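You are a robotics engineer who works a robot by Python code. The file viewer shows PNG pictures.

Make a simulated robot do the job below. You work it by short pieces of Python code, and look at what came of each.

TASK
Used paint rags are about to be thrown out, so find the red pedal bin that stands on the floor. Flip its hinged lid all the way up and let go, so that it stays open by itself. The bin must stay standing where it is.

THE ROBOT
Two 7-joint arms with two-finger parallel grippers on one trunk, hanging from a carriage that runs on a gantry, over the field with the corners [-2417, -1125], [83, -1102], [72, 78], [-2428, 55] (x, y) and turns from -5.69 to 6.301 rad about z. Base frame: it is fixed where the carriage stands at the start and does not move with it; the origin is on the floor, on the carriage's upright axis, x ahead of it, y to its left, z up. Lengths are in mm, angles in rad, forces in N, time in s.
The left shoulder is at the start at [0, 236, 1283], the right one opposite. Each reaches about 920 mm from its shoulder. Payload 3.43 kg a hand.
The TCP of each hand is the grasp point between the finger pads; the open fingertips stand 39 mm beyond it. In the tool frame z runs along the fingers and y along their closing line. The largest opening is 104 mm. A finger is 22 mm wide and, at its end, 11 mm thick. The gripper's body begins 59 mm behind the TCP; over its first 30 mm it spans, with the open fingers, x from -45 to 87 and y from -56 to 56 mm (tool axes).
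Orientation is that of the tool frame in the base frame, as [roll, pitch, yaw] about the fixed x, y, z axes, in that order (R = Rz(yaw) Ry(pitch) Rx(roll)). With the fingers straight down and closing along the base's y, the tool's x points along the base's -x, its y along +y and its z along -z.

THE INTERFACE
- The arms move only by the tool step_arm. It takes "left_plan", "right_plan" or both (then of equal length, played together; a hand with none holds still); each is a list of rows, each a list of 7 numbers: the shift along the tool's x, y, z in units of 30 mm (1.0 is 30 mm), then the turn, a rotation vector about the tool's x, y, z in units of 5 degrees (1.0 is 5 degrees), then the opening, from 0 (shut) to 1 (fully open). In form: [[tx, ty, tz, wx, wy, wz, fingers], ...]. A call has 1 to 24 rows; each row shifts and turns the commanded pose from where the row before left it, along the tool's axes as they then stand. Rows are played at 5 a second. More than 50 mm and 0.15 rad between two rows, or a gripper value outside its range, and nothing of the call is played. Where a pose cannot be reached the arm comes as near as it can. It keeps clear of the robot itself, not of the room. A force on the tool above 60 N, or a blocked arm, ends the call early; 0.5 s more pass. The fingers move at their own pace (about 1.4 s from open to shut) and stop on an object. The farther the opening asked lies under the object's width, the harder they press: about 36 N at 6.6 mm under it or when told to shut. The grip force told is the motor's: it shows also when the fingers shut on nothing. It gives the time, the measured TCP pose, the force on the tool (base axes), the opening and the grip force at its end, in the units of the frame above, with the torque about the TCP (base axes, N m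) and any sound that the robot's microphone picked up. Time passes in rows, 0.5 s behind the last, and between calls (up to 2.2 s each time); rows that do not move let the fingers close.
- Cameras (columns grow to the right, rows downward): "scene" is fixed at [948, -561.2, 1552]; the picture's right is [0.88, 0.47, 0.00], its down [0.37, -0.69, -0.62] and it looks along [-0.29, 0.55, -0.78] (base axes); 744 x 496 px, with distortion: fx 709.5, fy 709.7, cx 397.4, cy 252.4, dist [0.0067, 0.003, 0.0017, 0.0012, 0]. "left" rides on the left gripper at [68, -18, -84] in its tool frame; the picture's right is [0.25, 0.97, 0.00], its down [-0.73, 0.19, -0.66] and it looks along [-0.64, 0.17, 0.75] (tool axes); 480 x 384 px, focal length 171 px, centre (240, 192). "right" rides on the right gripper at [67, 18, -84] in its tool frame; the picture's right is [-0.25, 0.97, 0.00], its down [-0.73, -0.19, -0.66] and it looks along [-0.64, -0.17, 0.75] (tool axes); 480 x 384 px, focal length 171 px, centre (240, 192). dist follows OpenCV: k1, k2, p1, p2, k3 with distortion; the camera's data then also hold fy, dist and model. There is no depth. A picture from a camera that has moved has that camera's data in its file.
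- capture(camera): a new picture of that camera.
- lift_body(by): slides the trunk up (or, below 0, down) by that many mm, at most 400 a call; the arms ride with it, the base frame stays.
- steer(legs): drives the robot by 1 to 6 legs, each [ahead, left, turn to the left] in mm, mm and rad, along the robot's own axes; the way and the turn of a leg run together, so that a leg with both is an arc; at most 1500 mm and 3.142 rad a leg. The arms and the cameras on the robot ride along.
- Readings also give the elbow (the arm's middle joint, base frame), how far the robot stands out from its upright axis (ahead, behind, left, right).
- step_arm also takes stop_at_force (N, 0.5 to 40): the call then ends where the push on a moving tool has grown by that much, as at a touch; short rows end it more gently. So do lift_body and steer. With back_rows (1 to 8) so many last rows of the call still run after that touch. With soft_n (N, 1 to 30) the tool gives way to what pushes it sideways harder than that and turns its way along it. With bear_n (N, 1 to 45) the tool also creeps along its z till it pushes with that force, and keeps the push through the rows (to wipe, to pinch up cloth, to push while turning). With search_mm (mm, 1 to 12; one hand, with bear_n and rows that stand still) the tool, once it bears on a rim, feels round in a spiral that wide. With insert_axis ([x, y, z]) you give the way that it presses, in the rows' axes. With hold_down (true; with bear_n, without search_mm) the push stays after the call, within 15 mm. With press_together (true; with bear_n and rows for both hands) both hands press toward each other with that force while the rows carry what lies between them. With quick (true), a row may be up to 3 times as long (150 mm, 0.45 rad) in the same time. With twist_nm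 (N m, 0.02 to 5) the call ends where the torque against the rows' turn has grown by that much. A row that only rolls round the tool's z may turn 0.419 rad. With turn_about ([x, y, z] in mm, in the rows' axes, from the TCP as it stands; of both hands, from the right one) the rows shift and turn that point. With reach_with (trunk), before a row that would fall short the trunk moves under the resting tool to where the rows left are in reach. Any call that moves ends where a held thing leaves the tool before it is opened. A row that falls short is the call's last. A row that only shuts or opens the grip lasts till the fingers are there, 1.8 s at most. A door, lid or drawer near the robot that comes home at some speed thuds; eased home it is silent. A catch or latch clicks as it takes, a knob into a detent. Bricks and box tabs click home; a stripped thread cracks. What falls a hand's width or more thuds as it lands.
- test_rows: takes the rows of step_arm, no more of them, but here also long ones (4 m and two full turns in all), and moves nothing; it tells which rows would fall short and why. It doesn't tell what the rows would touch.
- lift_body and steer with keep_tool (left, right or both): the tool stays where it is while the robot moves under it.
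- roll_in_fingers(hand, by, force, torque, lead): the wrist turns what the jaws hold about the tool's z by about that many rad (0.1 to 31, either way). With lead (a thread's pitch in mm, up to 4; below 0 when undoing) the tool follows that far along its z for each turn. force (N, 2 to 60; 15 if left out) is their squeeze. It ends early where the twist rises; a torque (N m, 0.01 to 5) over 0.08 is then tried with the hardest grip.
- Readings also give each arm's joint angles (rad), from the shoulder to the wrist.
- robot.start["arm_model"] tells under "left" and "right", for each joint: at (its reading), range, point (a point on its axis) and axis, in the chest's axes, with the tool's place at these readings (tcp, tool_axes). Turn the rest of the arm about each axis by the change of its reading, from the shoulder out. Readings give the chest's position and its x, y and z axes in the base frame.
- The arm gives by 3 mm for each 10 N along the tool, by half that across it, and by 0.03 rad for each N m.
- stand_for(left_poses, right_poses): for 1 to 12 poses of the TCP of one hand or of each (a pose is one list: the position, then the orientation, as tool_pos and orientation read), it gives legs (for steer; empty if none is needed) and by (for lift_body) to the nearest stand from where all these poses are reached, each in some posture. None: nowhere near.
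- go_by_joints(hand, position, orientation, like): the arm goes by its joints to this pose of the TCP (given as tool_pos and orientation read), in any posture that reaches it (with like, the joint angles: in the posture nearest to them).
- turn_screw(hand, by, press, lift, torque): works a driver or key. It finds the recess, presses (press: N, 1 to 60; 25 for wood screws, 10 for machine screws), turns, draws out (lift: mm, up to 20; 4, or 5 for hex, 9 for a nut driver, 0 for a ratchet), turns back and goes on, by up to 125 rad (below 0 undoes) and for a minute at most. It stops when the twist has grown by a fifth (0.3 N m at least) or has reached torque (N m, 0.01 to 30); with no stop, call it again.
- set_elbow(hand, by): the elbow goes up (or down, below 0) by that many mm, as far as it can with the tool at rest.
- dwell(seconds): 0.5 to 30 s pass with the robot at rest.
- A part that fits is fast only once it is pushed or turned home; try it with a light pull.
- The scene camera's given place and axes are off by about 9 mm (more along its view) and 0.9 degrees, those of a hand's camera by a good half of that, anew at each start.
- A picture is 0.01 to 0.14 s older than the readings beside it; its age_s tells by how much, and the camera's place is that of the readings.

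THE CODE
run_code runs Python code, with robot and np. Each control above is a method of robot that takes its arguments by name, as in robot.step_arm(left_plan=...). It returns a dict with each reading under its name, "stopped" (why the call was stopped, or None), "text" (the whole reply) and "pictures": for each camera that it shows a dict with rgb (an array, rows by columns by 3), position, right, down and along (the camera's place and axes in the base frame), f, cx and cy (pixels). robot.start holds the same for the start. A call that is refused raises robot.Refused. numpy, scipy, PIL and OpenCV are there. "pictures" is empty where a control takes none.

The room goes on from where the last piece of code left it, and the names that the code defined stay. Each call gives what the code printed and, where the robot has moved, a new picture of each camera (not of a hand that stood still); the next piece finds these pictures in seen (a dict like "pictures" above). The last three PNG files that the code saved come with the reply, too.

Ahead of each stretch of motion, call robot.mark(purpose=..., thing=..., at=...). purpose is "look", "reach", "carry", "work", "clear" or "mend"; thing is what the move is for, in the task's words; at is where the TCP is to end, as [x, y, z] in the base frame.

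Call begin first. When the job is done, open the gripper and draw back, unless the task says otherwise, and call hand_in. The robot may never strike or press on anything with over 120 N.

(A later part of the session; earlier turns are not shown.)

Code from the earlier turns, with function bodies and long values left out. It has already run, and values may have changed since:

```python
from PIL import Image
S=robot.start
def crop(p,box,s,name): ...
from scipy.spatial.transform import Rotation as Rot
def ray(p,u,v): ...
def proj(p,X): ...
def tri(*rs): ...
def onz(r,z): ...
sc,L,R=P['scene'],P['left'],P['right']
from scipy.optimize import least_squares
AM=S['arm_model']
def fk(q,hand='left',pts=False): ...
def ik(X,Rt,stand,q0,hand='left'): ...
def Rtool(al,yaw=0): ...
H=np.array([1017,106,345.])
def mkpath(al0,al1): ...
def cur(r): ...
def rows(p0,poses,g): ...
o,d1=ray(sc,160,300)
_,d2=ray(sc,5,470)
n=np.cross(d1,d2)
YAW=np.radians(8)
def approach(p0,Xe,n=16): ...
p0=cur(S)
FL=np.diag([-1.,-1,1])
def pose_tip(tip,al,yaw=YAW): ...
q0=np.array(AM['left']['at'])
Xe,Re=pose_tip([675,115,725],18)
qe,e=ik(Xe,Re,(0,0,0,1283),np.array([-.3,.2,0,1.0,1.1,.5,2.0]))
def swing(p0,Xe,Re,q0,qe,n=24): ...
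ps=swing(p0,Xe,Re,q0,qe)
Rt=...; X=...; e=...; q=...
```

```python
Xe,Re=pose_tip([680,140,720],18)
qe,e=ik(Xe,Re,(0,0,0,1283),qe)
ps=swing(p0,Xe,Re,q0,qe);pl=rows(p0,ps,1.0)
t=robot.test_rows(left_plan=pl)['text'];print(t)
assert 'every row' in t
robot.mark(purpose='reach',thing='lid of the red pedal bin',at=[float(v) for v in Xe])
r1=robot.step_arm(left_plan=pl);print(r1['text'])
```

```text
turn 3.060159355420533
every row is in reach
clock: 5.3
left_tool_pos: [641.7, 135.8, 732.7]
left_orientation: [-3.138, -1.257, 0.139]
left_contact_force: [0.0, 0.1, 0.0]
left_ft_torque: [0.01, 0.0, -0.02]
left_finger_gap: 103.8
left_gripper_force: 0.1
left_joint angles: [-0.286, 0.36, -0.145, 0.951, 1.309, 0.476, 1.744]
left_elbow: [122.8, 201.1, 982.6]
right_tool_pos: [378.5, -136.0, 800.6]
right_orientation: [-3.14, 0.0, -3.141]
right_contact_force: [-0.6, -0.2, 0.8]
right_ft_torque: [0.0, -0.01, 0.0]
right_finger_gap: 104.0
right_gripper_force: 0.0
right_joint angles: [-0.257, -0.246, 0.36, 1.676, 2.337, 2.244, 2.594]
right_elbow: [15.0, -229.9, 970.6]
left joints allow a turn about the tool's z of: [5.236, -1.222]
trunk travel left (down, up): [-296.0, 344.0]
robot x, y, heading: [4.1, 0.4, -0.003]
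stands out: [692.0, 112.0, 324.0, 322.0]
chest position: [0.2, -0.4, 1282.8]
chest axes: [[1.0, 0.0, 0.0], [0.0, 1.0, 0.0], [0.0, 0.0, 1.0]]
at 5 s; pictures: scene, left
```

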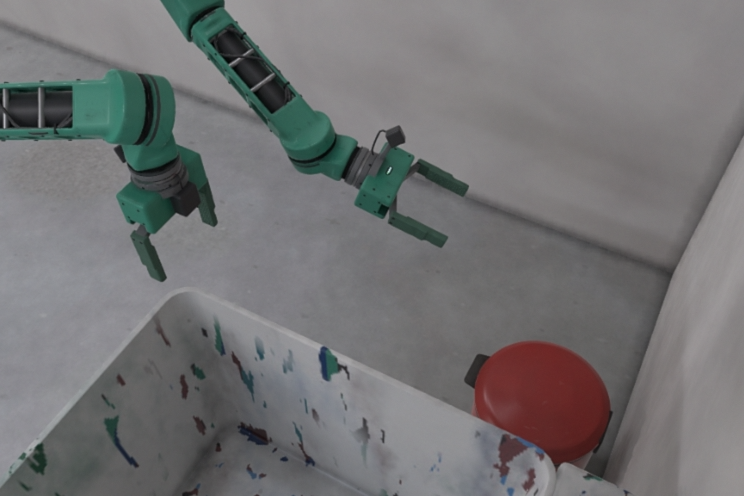

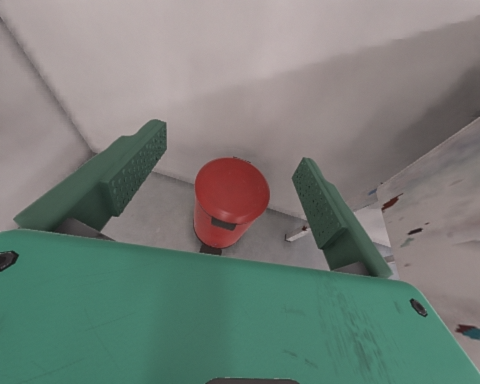

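```python
L1=seen['left'];sc1=seen['scene']
robot.mark(purpose='reach',thing='lid of the red pedal bin',at=[642,136,443])
r2=robot.steer(legs=[[27,85,-1.1]],keep_tool='left');print(r2['text'])
if r2['stopped'] is None and np.linalg.norm(np.array(r2['left_tool_pos'])-Xe)<20 and r2['right_tool_pos'][0]<330:
    r3=robot.lift_body(by=-290);print(r3['text'])
```

```text
clock: 15.0
left_tool_pos: [643.6, 127.4, 731.9]
left_orientation: [3.136, -1.26, 0.129]
left_contact_force: [0.5, 1.0, -0.1]
left_ft_torque: [0.03, 0.01, 0.02]
left_finger_gap: 103.8
left_gripper_force: 0.0
left_joint angles: [0.785, -0.559, -0.063, 1.751, 1.225, 0.51, 1.827]
left_elbow: [132.7, 209.6, 991.4]
right_tool_pos: [109.1, -346.9, 801.3]
right_orientation: [3.14, 0.001, 2.029]
right_contact_force: [0.5, 0.0, -0.4]
right_ft_torque: [0.01, -0.02, -0.02]
right_finger_gap: 104.0
right_gripper_force: 0.0
right_joint angles: [-0.257, -0.246, 0.36, 1.676, 2.337, 2.244, 2.594]
right_elbow: [-134.0, -57.5, 968.6]
trunk travel left (down, up): [-296.0, 344.0]
robot x, y, heading: [64.6, 55.9, -1.11]
stands out: [440.0, 186.0, 611.0, 323.0]
chest position: [64.9, 53.8, 1283.5]
chest axes: [[0.4417, -0.8972, 0.0], [0.8972, 0.4417, 0.0], [0.0, 0.0, 1.0]]
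clock: 19.2
left_tool_pos: [644.3, 127.4, 442.2]
left_orientation: [3.136, -1.26, 0.129]
left_contact_force: [-0.6, -0.5, -0.4]
left_ft_torque: [0.01, -0.01, 0.02]
left_finger_gap: 103.8
left_gripper_force: 0.1
left_joint angles: [0.785, -0.557, -0.072, 1.759, 1.232, 0.508, 1.822]
left_elbow: [131.3, 206.8, 703.4]
right_tool_pos: [109.5, -345.7, 511.2]
right_orientation: [3.14, 0.001, 2.029]
right_contact_force: [-0.5, 0.4, 0.2]
right_ft_torque: [-0.01, 0.01, 0.01]
right_finger_gap: 104.0
right_gripper_force: 0.1
right_joint angles: [-0.257, -0.253, 0.375, 1.672, 2.335, 2.248, 2.592]
right_elbow: [-136.6, -61.3, 681.3]
trunk travel left (down, up): [-6.0, 634.0]
robot x, y, heading: [64.6, 55.9, -1.11]
stands out: [440.0, 186.0, 611.0, 322.0]
chest position: [64.1, 56.2, 992.9]
chest axes: [[0.4417, -0.8972, 0.0], [0.8972, 0.4417, 0.0], [0.0, 0.0, 1.0]]
at 19 s; pictures: scene, right, left
```

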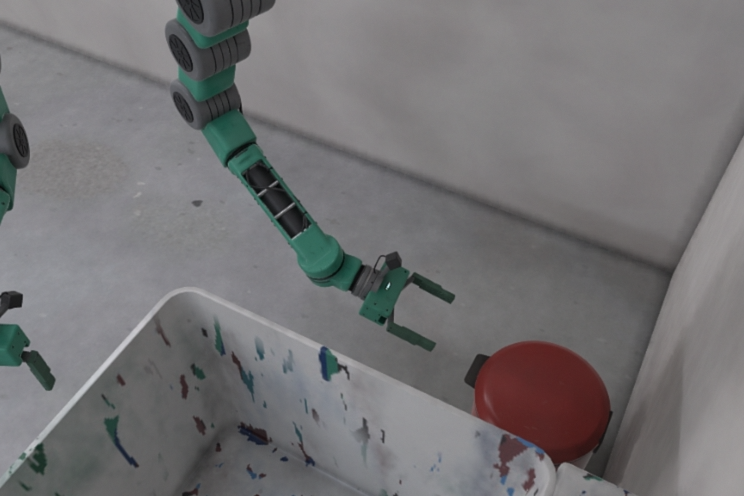

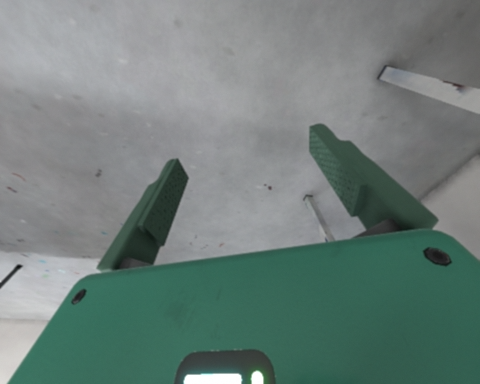

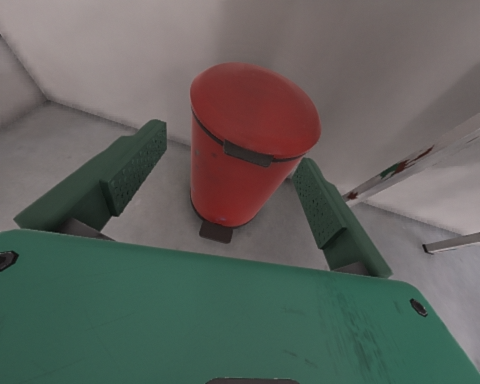

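```python
L2=seen['left'];sc2=seen['scene']
def crop(p,box,s,name,g=1.0):
    a=np.clip(np.array(p['rgb']).astype(float)*g,0,255)
    im=Image.fromarray(a.astype(np.uint8)).crop(box)
    im=im.resize((im.width*s,im.height*s),Image.BICUBIC); im.save(name)
crop(L1,(185,148,285,248),10,'a.png',1.4)
crop(L2,(180,50,330,180),8,'b.png',1.7)
crop(sc2,(390,270,630,480),5,'c.png',1.7)
```

```text
at 19 s; pictures: a.png, b.png, c.png
```

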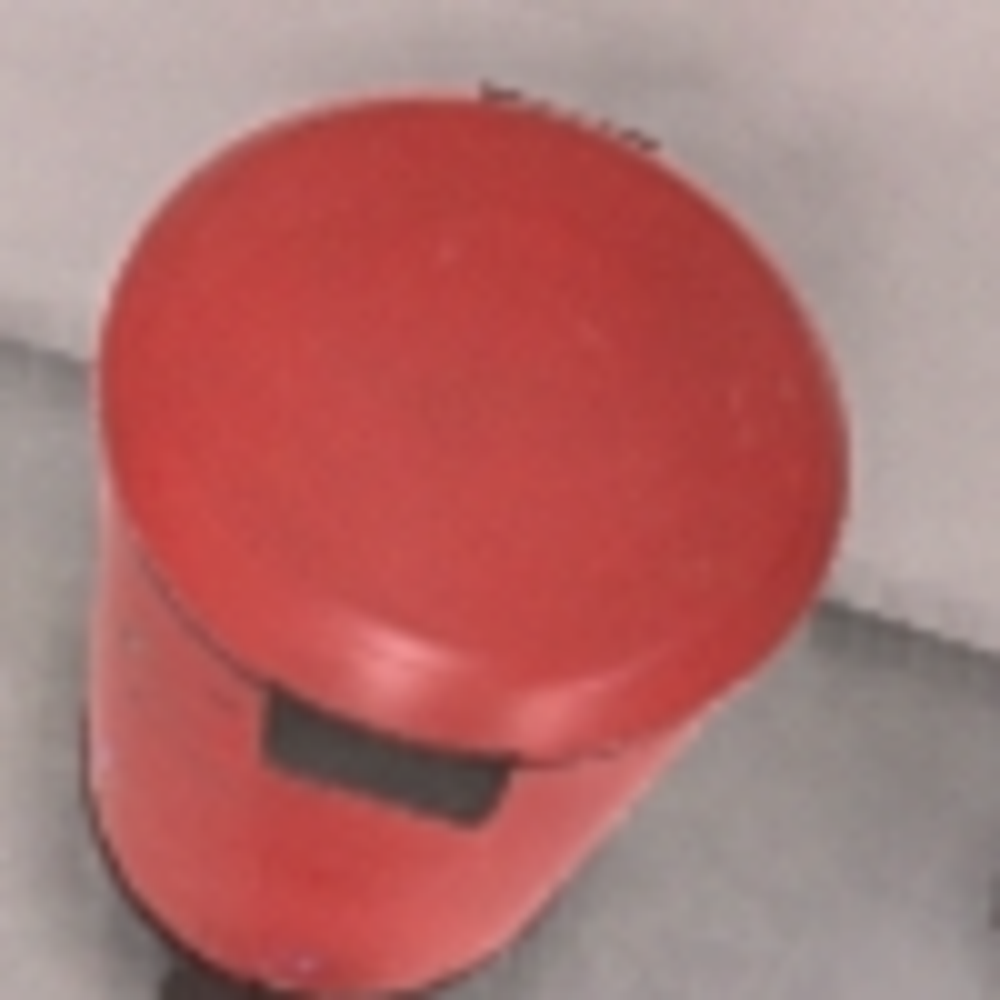

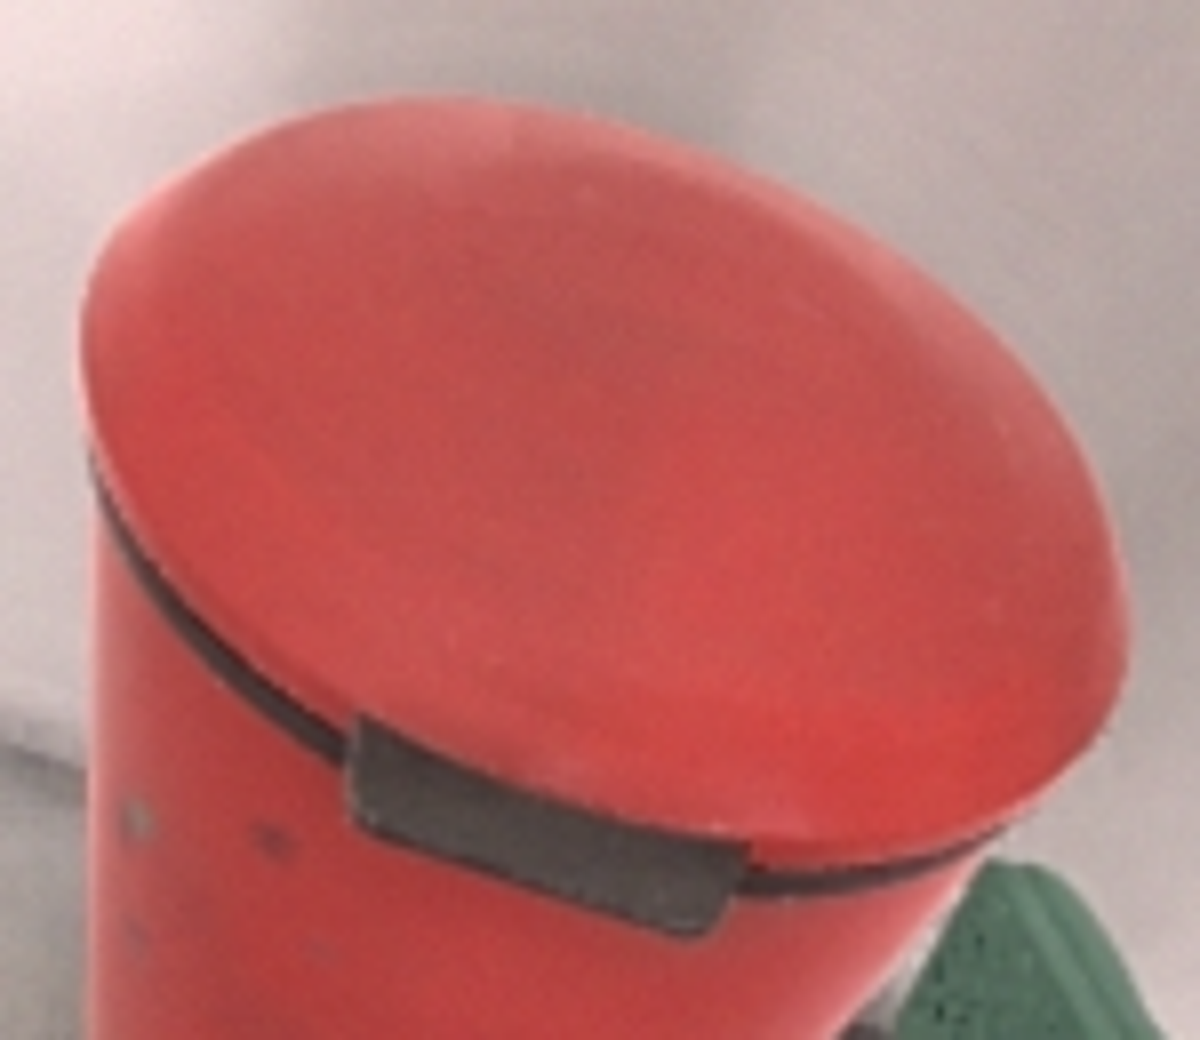

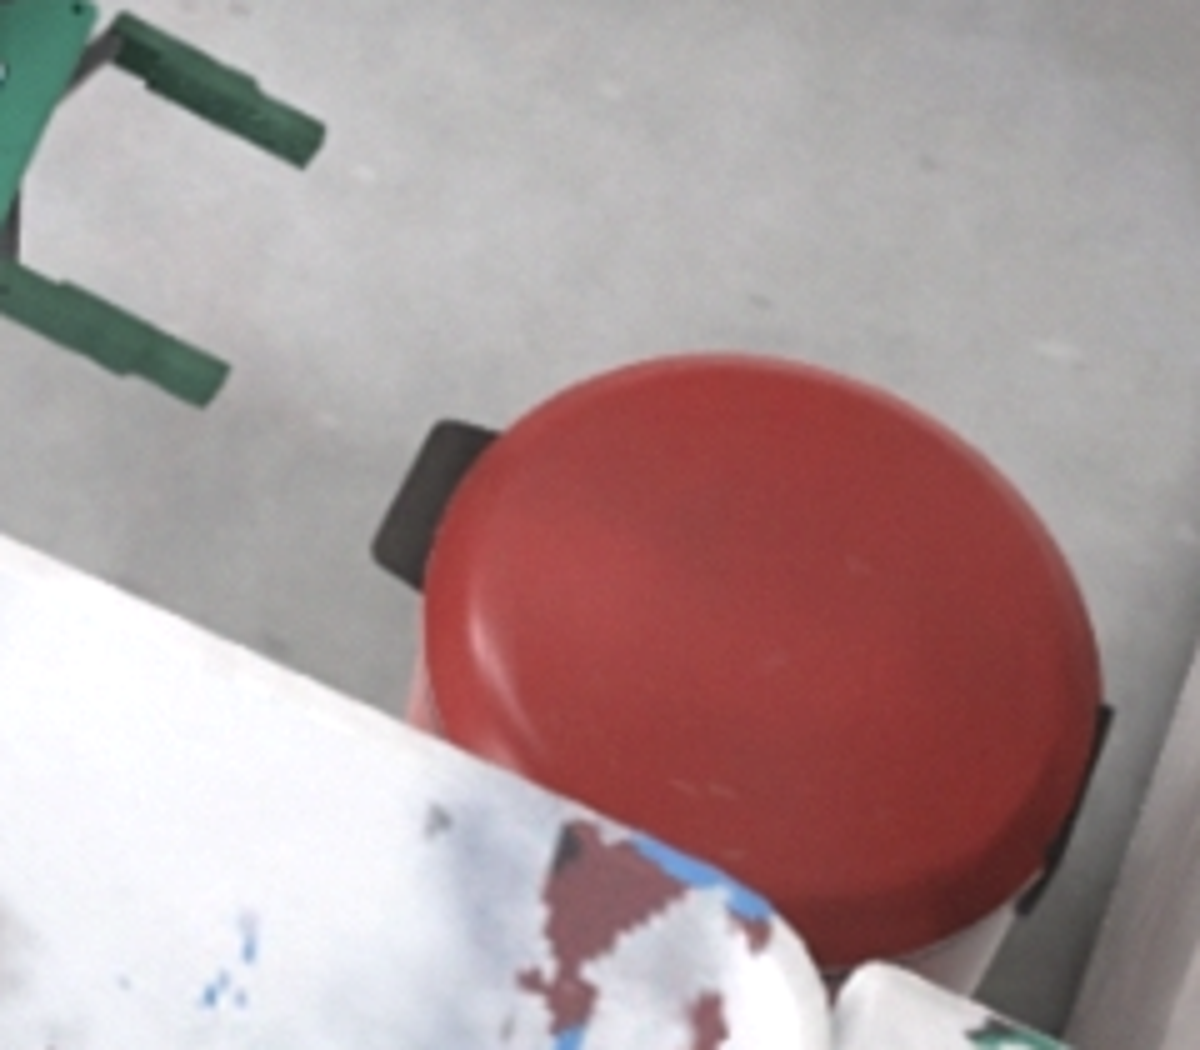

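```python
def px(o,s,u,v): return (o[0]+u/s-.5,o[1]+v/s-.5)
a0=lambda u,v:px((130,110),8,u,v);a1=lambda u,v:px((185,148),10,u,v);a2=lambda u,v:px((180,50),8,u,v);a3=lambda u,v:px((390,270),5,u,v)
obs={'tf+':[(L,a0(535,507)),(L1,a1(261,762)),(L2,a2(349,818)),(sc,a3(438,417))],
'tf-':[(L,a0(383,474)),(L1,a1(483,828)),(L2,a2(706,938)),(sc,a3(367,555))],
'tr+':[(L,a0(535,548)),(L1,a1(270,684)),(L2,a2(358,712)),(sc,a3(500,432))],
'tr-':[(L,a0(360,514)),(L1,a1(518,755)),(L2,a2(752,845))],
'h+':[(L1,a1(483,82)),(sc,a3(1113,707))],
'h-':[(L1,a1(660,140)),(sc,a3(1032,908))]}
def tp(r,v):
    X,Rt=cur(r);return X+Rt@np.array(v,float)
known=[(sc,a3(316,148),tp(r3,(0,-57,39))),(sc,a3(218,388),tp(r3,(0,57,39))),(sc,(466,190),tp(r1,(0,-57,39))),(sc,(444.5,241.5),tp(r1,(0,57,39))),
(L2,(166,122),tp(r3,(10,-52,39))),(L2,(303,158),tp(r3,(10,52,39))),(L2,(166,149),tp(r3,(-10,-52,39))),(L2,(291.5,178),tp(r3,(-10,52,39)))]
for c,uv,X in known: print(np.round(uv,1),proj(c,X).round(1))
def adj(p,d):
    A=np.c_[p['right'],p['down'],p['along']];B=A@Rot.from_rotvec(d[3:]).as_matrix();q=dict(p)
    q['position']=p['position']+A@d[:3];q['right'],q['down'],q['along']=B.T;return q
names=list(obs);X0=[tri(*[ray(c,*uv) for c,uv in obs[k]]) for k in names]
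for k,x in zip(names,X0):print(k,x)
def res(v):
    f=lambda c:adj(c,v[:6] if 'dist' in c else v[6:12]);o=[v[:3]/7,v[3:6]/.01,v[6:9]/3,v[9:12]/.006]
    for i,k in enumerate(names):
        for c,uv in obs[k]:o.append((proj(f(c),v[12+3*i:15+3*i])[0]-uv)/.5)
    for c,uv,X in known:o.append((proj(f(c),X)[0]-uv)/1.2)
    return np.concatenate(o)
sol=least_squares(res,np.r_[np.zeros(12),np.concatenate([x[0] for x in X0])],x_scale='jac');v=sol.x
sd=np.sqrt(np.diag(np.linalg.inv(sol.jac.T@sol.jac)))
print(v[:12].round(3),sol.cost)
for i,k in enumerate(names):print(k,v[12+3*i:15+3*i].round(1),sd[12+3*i:15+3*i].round(1))
CV=v[:12].copy()
C=lambda c:adj(c,CV[:6] if 'dist' in c else CV[6:12])
print('wall',onz(ray(C(L2),48,100),0),onz(ray(C(L2),180,142),0),onz(ray(C(L2),400,213),0),onz(ray(C(sc),672,273),0),onz(ray(C(sc),605,470),0))
zt=v[14]
pts=np.array([onz(ray(C(L2),*a2(*u)),zt-3) for u in [(100,460),(170,590),(260,675),(335,730),(770,872),(900,860),(1000,825)]]+[onz(ray(C(sc),*a3(*u)),zt-3) for u in [(1040,870),(950,938),(850,965),(440,728)]])
f=least_squares(lambda c:np.linalg.norm(pts[:,:2]-c[:2],axis=1)-c[2],[900,100,120]);print(f.x,f.fun.round(1))
```

```text
[452.7 299.1] [[454.1 292.5]]
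[433.1 347.1] [[434.9 339.9]]
[466 190] [[465.6 184. ]]
[444.5 241.5] [[444.4 234.9]]
[166 122] [[175.4 129.7]]
[303 158] [[305.8 161.3]]
[166 149] [[175.1 153.8]]
[291.5 178. ] [[294.7 180.1]]
tf+ (array([755.9, 146.7, 344.9]), [5.3, 6.0, 8.9, 9.7])
tf- (array([757.8,  79.3, 341.2]), [3.2, 5.7, 7.6, 9.2])
tr+ (array([778.9, 150.7, 346.8]), [7.3, 6.8, 10.3, 9.3])
tr- (array([772.4,  78.8, 359.1]), [8.4, 4.4, 4.0])
h+ (array([1026.7,  148.9,  344.7]), [7.9, 7.9])
h- (array([1030. ,   72.4,  334.9]), [15.9, 15.9])
[ 3.293e+00 -2.701e+00  4.295e+00  6.000e-03 -2.000e-03 -2.000e-02
  4.248e+00  1.893e+00  5.576e+00 -3.000e-03 -0.000e+00  3.000e-03] 28.949159270962415
tf+ [752.  148.  353.3] [1.2 0.6 1.6]
tf- [753.5  82.2 350.6] [1.2 0.7 1.5]
tr+ [775.4 152.4 354.7] [1.2 0.6 1.5]
tr- [775.3  77.1 354.7] [2.6 1.  2.8]
h+ [1018.7  152.3  361.4] [2.  1.7 3. ]
h- [1020.5   74.3  348. ] [2.  1.6 3. ]
wall [1061.1  836.1    0. ] [1065.7  348.7    0. ] [1069.4 -668.6    0. ] [1053.9  848.2    0. ] [1072.4  221.5    0. ]
[893.81182439 116.29052695 124.93813602] [-2.7  0.2  0.6  1.2  2.1  1.2  0.4  2.   0.3 -1.7 -3.5]
at 19 s; pictures: none, as the robot has not moved
```

```python
YAW=np.radians(4)
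H=np.array([1015,114,350.])
p=cur(r3);tip0=tp(r3,(0,0,39));tipE=np.array([736,114,322.])
ps=[];n=9
for i in range(1,n+1):
    u=i/n;s=3*u*u-2*u**3
    tip=(1-s)**2*tip0+2*s*(1-s)*np.array([700,116,335])+s*s*tipE
    ps.append(pose_tip(tip,17.8+(14-17.8)*s,0.129+(YAW-0.129)*s))
pl=rows(p,ps,[0.8,0.6,0.45,0.3]+[0.15]*5)
def arcpose(t,r=247):
    al=np.interp(t,[0,60,110],[14,-5,-5]);Rt=Rtool(al,YAW)@FL
    c=H+r*np.array([-np.cos(np.radians(t)),0,np.sin(np.radians(t))])
    return c-Rt@np.array([10,0,39.]),Rt
full=ps+[pose_tip([765,115,322],14,YAW)]+[arcpose(t) for t in range(0,105,8)]
t=robot.test_rows(left_plan=rows(p,full,0.15))['text'];print(t)
q=np.array(r3['left_joint angles'])
for X,Rt in full:
    q,e=ik(X,Rt,(64,56,-1.113,993),q);print(X.round(),q.round(2),round(e,1))
assert 'every row' in t
robot.mark(purpose='reach',thing='lid of the red pedal bin',at=[float(v) for v in ps[-1][0]])
r4=robot.step_arm(left_plan=pl);print(r4['text'])
```

```text
every row is in reach
[646. 126. 436.] [ 0.77 -0.53 -0.08  1.73  1.21  0.53  1.84] 0.0
[649. 124. 419.] [ 0.77 -0.48 -0.1   1.66  1.12  0.54  1.93] 0.0
[655. 120. 398.] [ 0.77 -0.41 -0.13  1.57  0.99  0.56  2.05] 0.0
[663. 117. 376.] [ 0.77 -0.34 -0.15  1.46  0.86  0.59  2.18] 0.0
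[672. 115. 358.] [ 0.78 -0.26 -0.17  1.35  0.73  0.62  2.29] 0.0
[681. 113. 344.] [ 0.8  -0.19 -0.19  1.25  0.63  0.65  2.37] 0.0
[690. 112. 336.] [ 0.81 -0.14 -0.2   1.18  0.55  0.67  2.44] 0.0
[696. 111. 333.] [ 0.82 -0.1  -0.21  1.14  0.5   0.68  2.47] 0.0
[698. 111. 331.] [ 0.83 -0.09 -0.21  1.13  0.48  0.68  2.49] 0.0
[727. 112. 331.] [ 0.86 -0.01 -0.21  1.05  0.43  0.66  2.53] 0.0
[728. 111. 350.] [ 0.86 -0.08 -0.18  1.16  0.52  0.6   2.46] 0.0
[730. 111. 382.] [ 0.86 -0.15 -0.15  1.28  0.57  0.57  2.41] 0.0
[738. 111. 414.] [ 0.86 -0.2  -0.12  1.37  0.6   0.55  2.37] 0.0
[750. 111. 445.] [ 0.87 -0.22 -0.1   1.43  0.62  0.53  2.34] 0.0
[766. 111. 474.] [ 0.89 -0.22 -0.08  1.47  0.62  0.51  2.33] 0.0
[787. 111. 500.] [ 0.9  -0.2  -0.06  1.48  0.61  0.49  2.33] 0.0
[811. 111. 523.] [ 0.92 -0.15 -0.05  1.47  0.58  0.48  2.35] 0.0
[839. 111. 542.] [ 0.93 -0.08 -0.04  1.42  0.53  0.49  2.39] 0.0
[869. 111. 559.] [ 0.95 -0.01 -0.04  1.37  0.51  0.47  2.41] 0.0
[901. 111. 572.] [ 0.96  0.08 -0.03  1.3   0.53  0.44  2.41] 0.0
[934. 111. 580.] [ 0.97  0.19 -0.04  1.21  0.51  0.43  2.43] 0.0
[968. 111. 583.] [ 0.98  0.32 -0.06  1.07  0.44  0.45  2.49] 0.0
[1003.  111.  582.] [ 0.99  0.49 -0.11  0.88  0.34  0.51  2.57] 0.0
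[1037.  111.  576.] [ 1.    0.78 -0.2   0.51  0.16  0.69  2.67] 0.0
clock: 21.4
left_tool_pos: [698.0, 111.3, 331.5]
left_orientation: [-3.14, -1.329, 0.071]
left_contact_force: [0.9, 0.1, -0.1]
left_ft_torque: [-0.01, -0.05, 0.03]
left_finger_gap: 16.1
left_gripper_force: 0.0
left_joint angles: [0.827, -0.098, -0.204, 1.131, 0.483, 0.682, 2.482]
left_elbow: [248.1, 170.1, 665.5]
right_tool_pos: [109.3, -345.8, 510.8]
right_orientation: [3.14, 0.001, 2.029]
right_contact_force: [-0.5, 0.3, 0.6]
right_ft_torque: [-0.02, 0.03, 0.01]
right_finger_gap: 104.0
right_gripper_force: 0.0
right_joint angles: [-0.257, -0.253, 0.375, 1.67, 2.335, 2.248, 2.592]
right_elbow: [-136.6, -61.3, 681.3]
left joints allow a turn about the tool's z of: [5.411, -0.524]
trunk travel left (down, up): [-6.0, 634.0]
robot x, y, heading: [64.6, 55.9, -1.11]
stands out: [440.0, 114.0, 624.0, 322.0]
chest position: [64.1, 56.2, 992.8]
chest axes: [[0.4417, -0.8972, 0.0], [0.8972, 0.4417, 0.0], [0.0, 0.0, 1.0]]
at 21 s; pictures: scene, left
```

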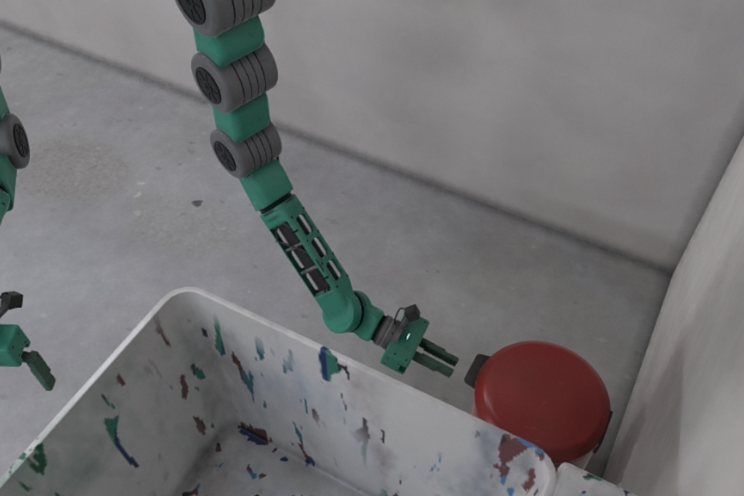

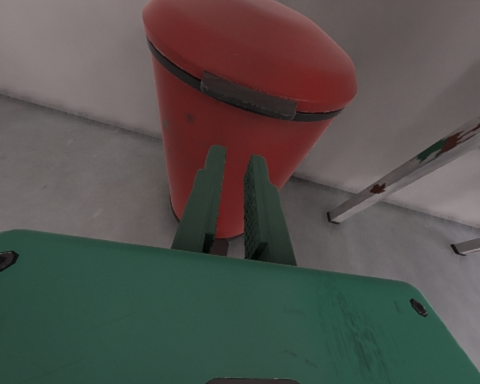

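```python
from PIL import ImageDraw
L3=seen['left'];sc3=seen['scene']
crop(L3,(180,50,330,180),8,'a.png',2.2)
im=Image.open('a.png');d=ImageDraw.Draw(im)
for i,k in enumerate(names[:4]):
    u=(proj(C(L3),v[12+3*i:15+3*i])[0]+.5-[180,50])*8;d.ellipse([u[0]-4,u[1]-4,u[0]+4,u[1]+4],fill='yellow')
for w in [(10,-8,39),(10,8,39)]:
    u=(proj(C(L3),tp(r4,w))[0]+.5-[180,50])*8;d.ellipse([u[0]-4,u[1]-4,u[0]+4,u[1]+4],fill='cyan')
im.save('a.png')
crop(sc3,(410,320,520,410),10,'b.png',1.7)
```

```text
at 21 s; pictures: a.png, b.png
```

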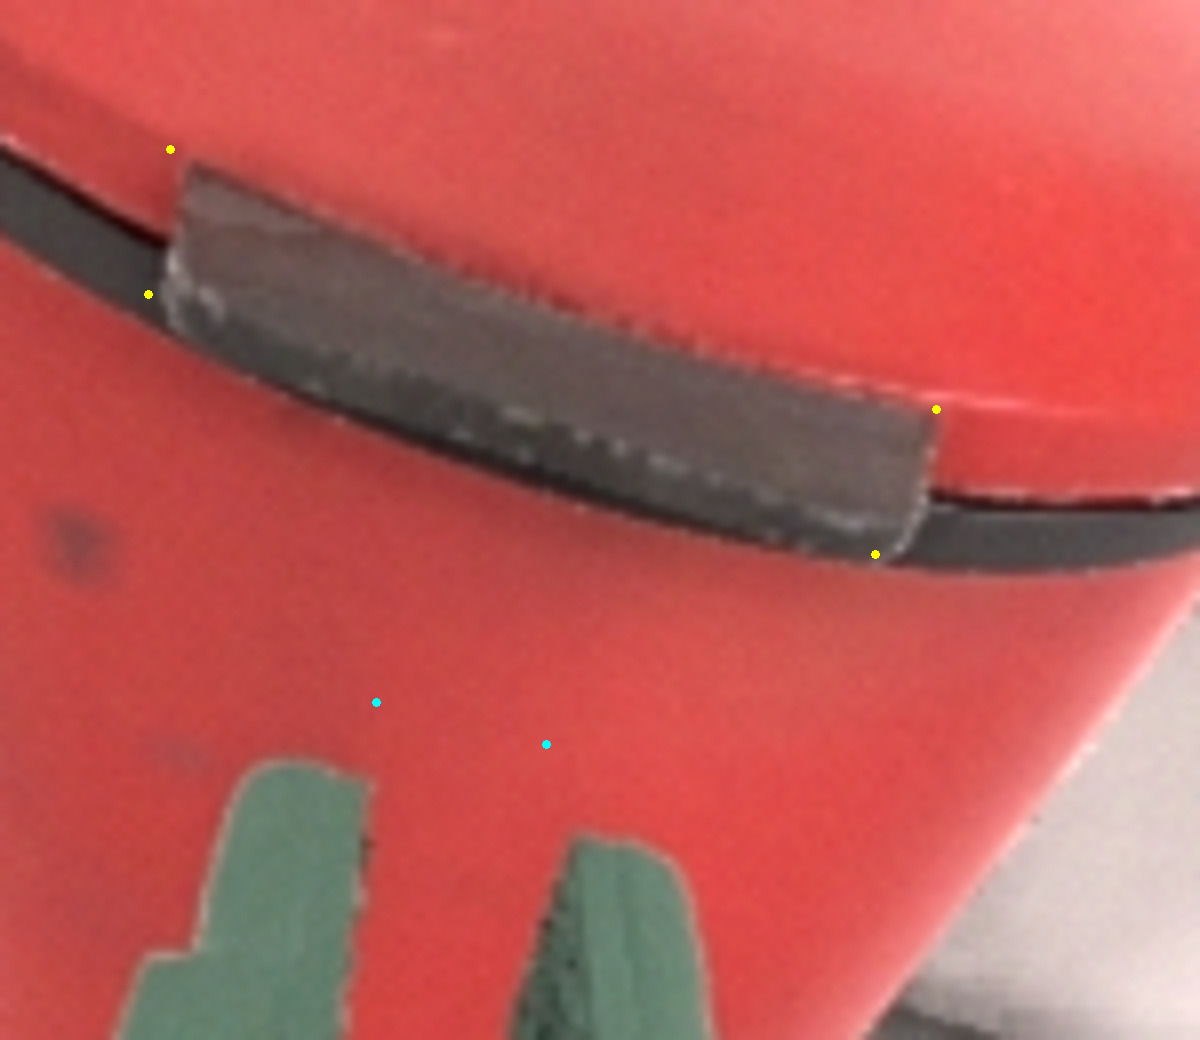

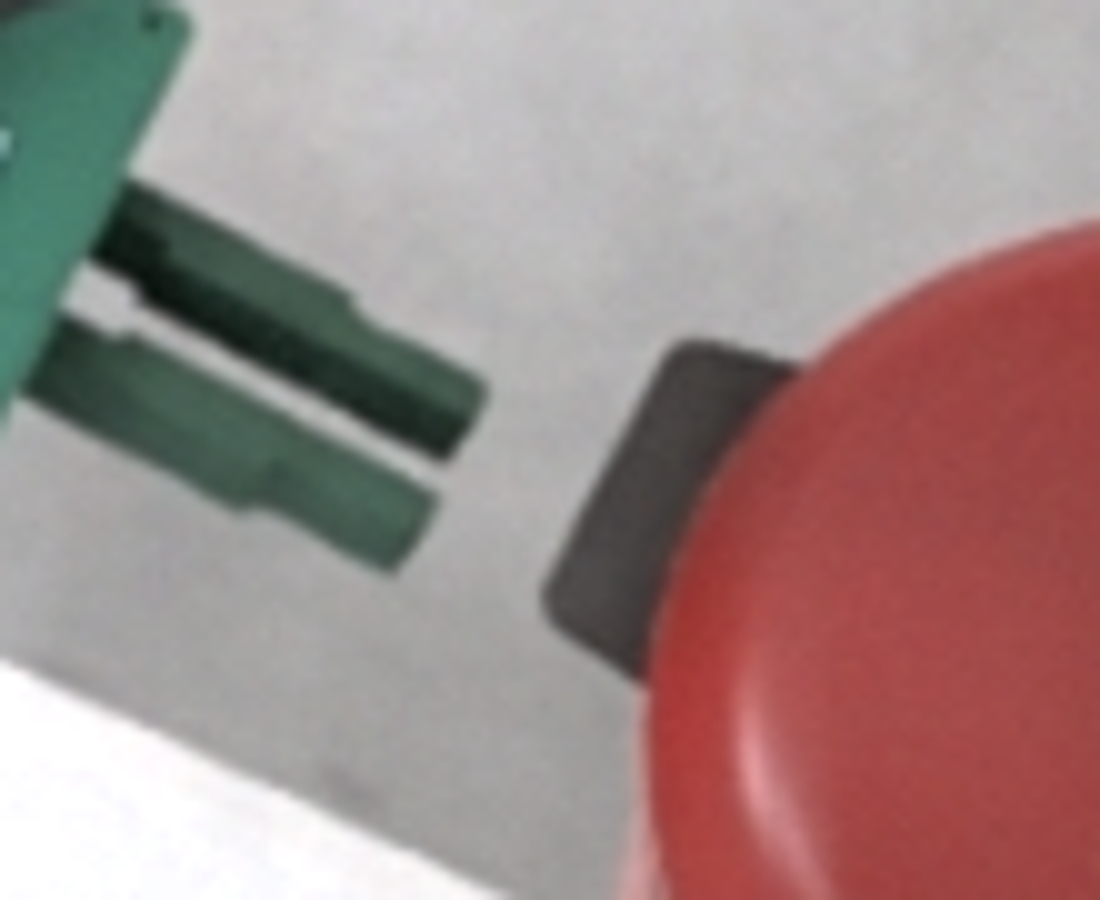

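```python
a4=lambda u,v:px((410,320),10,u,v)
for k,uv in zip(names[:4],[(160,300),(905,540),(192,160),(940,418)]): obs[k].append((L3,a2(*uv)))
def res2(v):
    f=lambda c:adj(c,v[:6] if 'dist' in c else v[6:12]);o=[v[:3]/7,v[3:6]/.012,v[6:9]/3,v[9:12]/.006]
    for i,k in enumerate(names):
        for c,uv in obs[k]:o.append((proj(f(c),v[12+3*i:15+3*i])[0]-uv)/(1.0 if c is L3 else .6))
    zo,zc,w,dy=v[30:34]
    o.append([(zo-39)/2,(w-10)/1,dy/1.5])
    kn=[(sc,a3(316,148),tp(r3,(0,-57-dy,zo))),(sc,a3(218,388),tp(r3,(0,57+dy,zo))),(sc,(466,190),tp(r1,(0,-57-dy,zo))),(sc,(444.5,241.5),tp(r1,(0,57+dy,zo))),
    (L2,(166,122),tp(r3,(w,-52-dy,zo))),(L2,(303,157.3),tp(r3,(w,52+dy,zo))),(L2,(166,149),tp(r3,(-w,-52-dy,zo))),(L2,(291.5,178),tp(r3,(-w,52+dy,zo))),
    (L3,a2(372,780),tp(r4,(w,-8-dy,zc))),(L3,a2(577,832),tp(r4,(w,8+dy,zc))),(sc,a4(467,425),tp(r4,(0,-13-dy,zc))),(sc,a4(418,537),tp(r4,(0,13+dy,zc)))]
    for c,uv,X in kn:o.append((proj(f(c),X)[0]-uv)/.8)
    return np.concatenate(o)
sol=least_squares(res2,np.r_[v[:30],39,30,10,0],x_scale='jac');v=sol.x
sd=np.sqrt(np.diag(np.linalg.inv(sol.jac.T@sol.jac)))
print(v[:12].round(3),sol.cost,v[30:].round(1),sd[30:].round(1))
for i,k in enumerate(names):print(k,v[12+3*i:15+3*i].round(1),sd[12+3*i:15+3*i].round(1))
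CV=v[:12].copy();zt=(v[20]+v[23])/2
print('root mid',onz(ray(C(L3),*a2(540,305)),zt),'edge mid',onz(ray(C(L3),*a2(520,410)),zt))
print('tip top',tp(r4,(10,0,v[31])))
pts=np.array([onz(ray(C(L2),*a2(*u)),zt-7) for u in [(100,460),(170,590),(260,675),(335,730),(770,872),(900,860),(1000,825)]]+[onz(ray(C(sc),*a3(*u)),zt-7) for u in [(1040,870),(950,938),(850,965),(440,728)]]+[onz(ray(C(L3),*a2(*u)),zt-7) for u in [(5,140),(160,240),(940,495),(1190,490)]])
f=least_squares(lambda c:np.linalg.norm(pts[:,:2]-c[:2],axis=1)-c[2],[900,100,120]);print(f.x,f.fun.round(1))
```

```text
[ 1.608e+00  1.188e+00  4.401e+00  9.000e-03 -1.000e-03 -1.800e-02
  3.446e+00  2.564e+00  3.567e+00 -1.000e-03  3.000e-03 -0.000e+00] 29.844227531560886 [38.7 22.5 10.5  0.9] [1.2 1.3 0.3 0.3]
tf+ [751.3 148.1 353.8] [1.2 0.5 1. ]
tf- [752.3  81.7 353.2] [1.2 0.6 0.9]
tr+ [774.9 152.1 355.1] [1.3 0.6 1. ]
tr- [775.4  76.7 354.8] [1.9 0.8 1.4]
h+ [1017.8  151.3  362.6] [1.9 1.9 3.3]
h- [1019.4   73.2  349.6] [1.8 1.8 3.3]
root mid [770.1 117.5 354.9] edge mid [750.3 117.1 354.9]
tip top [722.22058573 113.05855527 335.81058895]
[893.53234005 116.17889657 123.87475954] [-1.8 -0.1 -0.3 -0.1  0.5  0.1  0.2  2.1  0.1 -2.  -2.6 -0.3  1.6  2.3
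  0.3]
at 21 s; pictures: none, as the robot has not moved
```

```python
TIP=np.array([10.5,0,22.5])
def cpose(c,al):
    Rt=Rtool(al,YAW)@FL;return np.array(c,float)-Rt@TIP,Rt
def arcpose(t,r=248.5):
    return cpose(H+r*np.array([-np.cos(np.radians(t)),0,np.sin(np.radians(t))]),np.interp(t,[0,60,110],[12,-3,-3]))
ps=[cpose([735,114,335],14),cpose([748,114,335],14),cpose([760,114,336],13.5),cpose([765,114,341],13)]+[arcpose(t,r) for t,r in [(0,249.5),(3,249),(6,248.5),(9,248.5),(12,248.5)]]
robot.mark(purpose='work',thing='lid of the red pedal bin',at=[float(x) for x in ps[-1][0]])
r5=robot.step_arm(left_plan=rows(cur(r4),ps,0.15),stop_at_force=10);print(r5['text'])
```

```text
clock: 26.0
left_tool_pos: [747.9, 112.1, 393.2]
left_orientation: [-3.12, -1.407, 0.046]
left_contact_force: [0.7, -1.3, -1.4]
left_ft_torque: [0.0, 0.06, -0.06]
left_finger_gap: 16.1
left_gripper_force: 1.0
left_joint angles: [0.881, -0.131, -0.131, 1.255, 0.506, 0.578, 2.449]
left_elbow: [249.7, 162.8, 664.2]
right_tool_pos: [109.3, -345.8, 510.8]
right_orientation: [3.14, 0.001, 2.029]
right_contact_force: [0.2, -0.5, -1.5]
right_ft_torque: [0.01, 0.02, -0.03]
right_finger_gap: 104.0
right_gripper_force: 0.0
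right_joint angles: [-0.257, -0.253, 0.374, 1.67, 2.335, 2.248, 2.592]
right_elbow: [-136.6, -61.3, 681.3]
left joints allow a turn about the tool's z of: [5.411, -0.524]
trunk travel left (down, up): [-6.0, 634.0]
robot x, y, heading: [64.6, 55.9, -1.11]
stands out: [440.0, 114.0, 668.0, 323.0]
chest position: [64.1, 56.1, 992.8]
chest axes: [[0.4416, -0.8972, 0.0], [0.8972, 0.4416, -0.0001], [0.0001, 0.0, 1.0]]
at 26 s; pictures: scene, left
```

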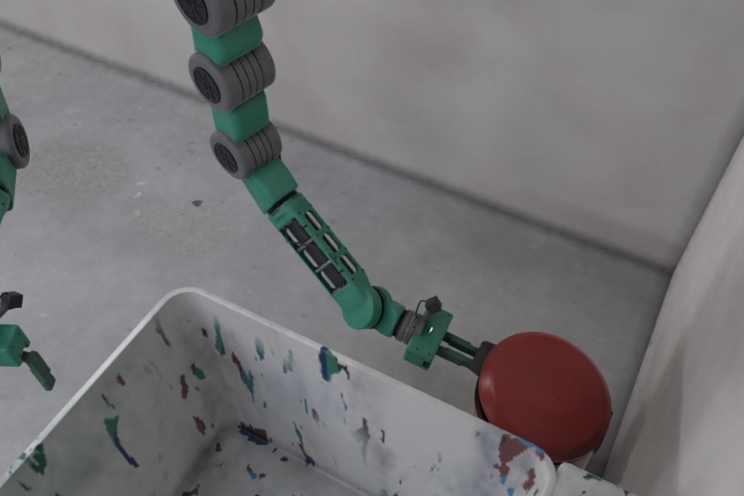

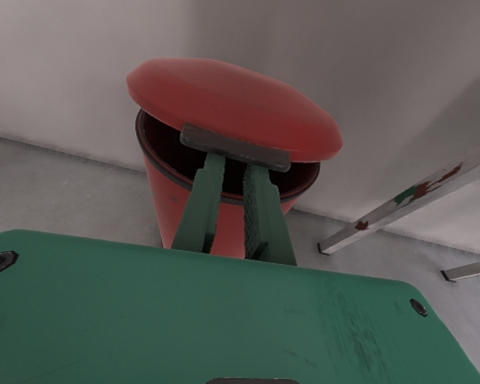

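```python
L4=seen['left'];sc4=seen['scene']
ts=[14,17.5,22,27,32,37,42,47,52,57,62,67,71.5,75,77]
ps=[arcpose(t,247.5) for t in ts]
robot.mark(purpose='work',thing='lid of the red pedal bin',at=[float(x) for x in ps[-1][0]])
r6=robot.step_arm(left_plan=rows(cur(r5),ps,0.15));print(r6['text'])
```

```text
clock: 29.3
left_tool_pos: [936.8, 113.2, 582.5]
left_orientation: [0.075, -1.512, 3.135]
left_contact_force: [0.2, 0.3, 0.2]
left_ft_torque: [-0.01, 0.01, -0.02]
left_finger_gap: 16.1
left_gripper_force: 0.0
left_joint angles: [0.979, 0.154, 0.016, 1.204, 0.59, 0.377, 2.379]
left_elbow: [366.5, 146.4, 675.8]
right_tool_pos: [109.5, -345.7, 510.7]
right_orientation: [3.14, 0.001, 2.029]
right_contact_force: [0.5, -0.2, 0.0]
right_ft_torque: [0.0, 0.0, -0.03]
right_finger_gap: 104.0
right_gripper_force: 0.0
right_joint angles: [-0.257, -0.253, 0.374, 1.67, 2.335, 2.246, 2.592]
right_elbow: [-136.6, -61.3, 681.3]
left joints allow a turn about the tool's z of: [5.411, -0.524]
trunk travel left (down, up): [-6.0, 634.0]
robot x, y, heading: [64.6, 55.9, -1.11]
stands out: [440.0, 114.0, 838.0, 322.0]
chest position: [64.2, 56.2, 992.8]
chest axes: [[0.4417, -0.8972, 0.0], [0.8972, 0.4417, 0.0001], [-0.0001, 0.0, 1.0]]
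at 29 s; pictures: scene, left
```

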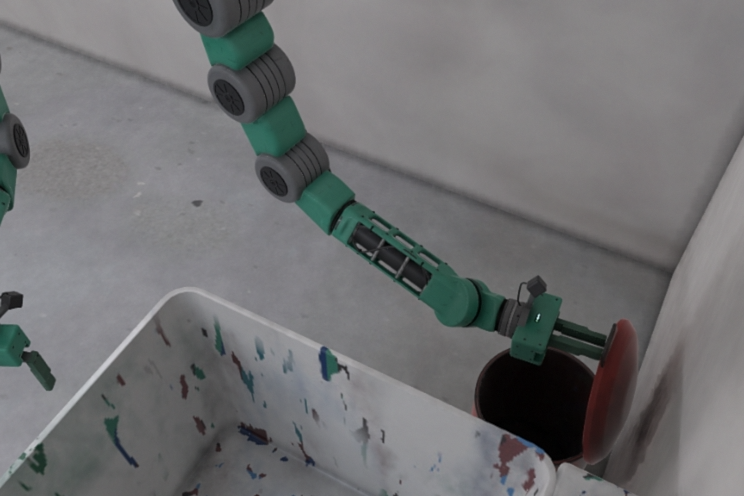

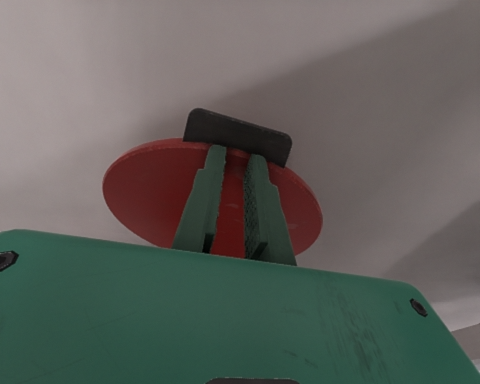

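```python
L5=seen['left'];sc5=seen['scene']
ps=[arcpose(t,247.5) for t in [79,81,83,85,87,89,91]]
robot.mark(purpose='work',thing='lid of the red pedal bin',at=[float(x) for x in ps[-1][0]])
r7=robot.step_arm(left_plan=rows(cur(r6),ps,0.15),stop_at_force=3);print(r7['text'])
```

```text
clock: 32.3
left_tool_pos: [998.3, 113.5, 583.6]
left_orientation: [0.022, -1.523, -3.095]
left_contact_force: [0.0, 0.0, -0.7]
left_ft_torque: [0.0, 0.03, -0.01]
left_finger_gap: 16.1
left_gripper_force: 0.1
left_joint angles: [0.995, 0.408, -0.044, 0.949, 0.461, 0.412, 2.492]
left_elbow: [431.8, 140.5, 704.9]
right_tool_pos: [109.5, -345.8, 510.8]
right_orientation: [3.14, 0.001, 2.029]
right_contact_force: [0.5, -1.3, 0.3]
right_ft_torque: [0.0, 0.01, 0.0]
right_finger_gap: 104.0
right_gripper_force: 0.0
right_joint angles: [-0.257, -0.253, 0.374, 1.67, 2.335, 2.246, 2.592]
right_elbow: [-136.6, -61.3, 681.3]
left joints allow a turn about the tool's z of: [5.585, -0.524]
trunk travel left (down, up): [-6.0, 634.0]
robot x, y, heading: [64.6, 55.9, -1.11]
stands out: [440.0, 114.0, 893.0, 322.0]
chest position: [64.2, 56.1, 992.8]
chest axes: [[0.4417, -0.8972, 0.0001], [0.8972, 0.4417, 0.0001], [-0.0001, 0.0, 1.0]]
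at 32 s; pictures: scene, left
```

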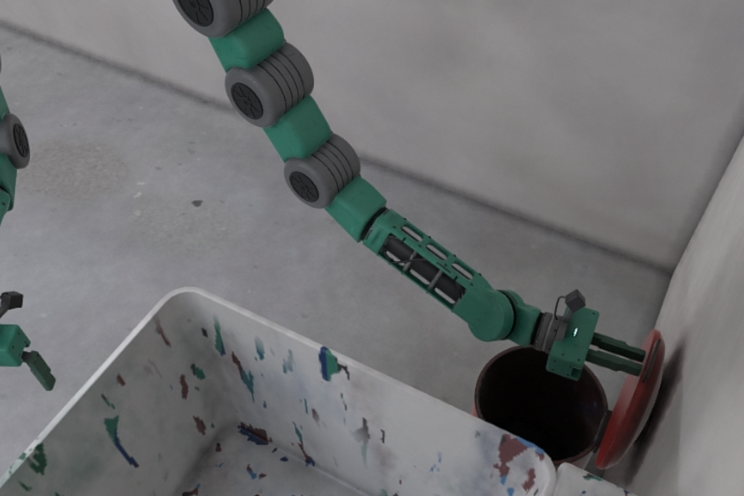

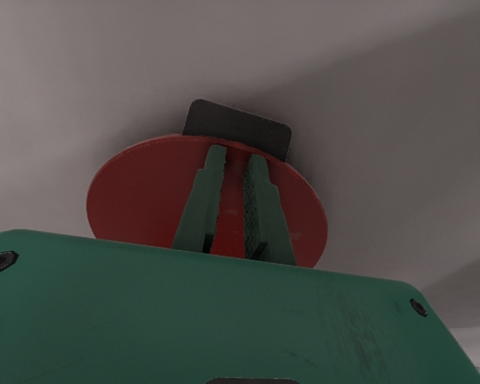

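```python
L6=seen['left'];sc6=seen['scene']
c1=robot.capture(camera='scene');c2=robot.capture(camera='left');print(c2.get('clock'))
sc7=c1['pictures']['scene'];L7=c2['pictures']['left']
crop(sc6,(570,310,700,480),6,'a.png',2.2);crop(sc7,(570,310,700,480),6,'b.png',2.2)
im=Image.new('RGB',(1560,1020));im.paste(Image.open('a.png'),(0,0));im.paste(Image.open('b.png'),(780,0));im.save('a.png')
crop(L7,(160,80,320,200),7,'b.png',2.2)
for t in (90,95,100,105):
    e=np.array([-np.cos(np.radians(t)),0,np.sin(np.radians(t))]);print(t,proj(C(sc7),[H+263*e+[0,33,0],H+263*e-[0,33,0]]).round(1).tolist(),proj(C(L7),[H+263*e+[0,33,0],H+263*e-[0,33,0]]).round(1).tolist())
```

```text
None
90 [[648.6, 339.0], [636.0, 372.0]] [[188.3, 111.6], [296.0, 142.6]]
95 [[663.1, 345.6], [650.9, 379.0]] [[198.0, 105.0], [288.8, 131.8]]
100 [[677.2, 352.9], [665.5, 386.7]] [[204.7, 103.1], [282.6, 126.2]]
105 [[690.9, 360.8], [679.6, 395.0]] [[209.2, 104.0], [277.1, 124.2]]
at 32 s; pictures: a.png, b.png
```

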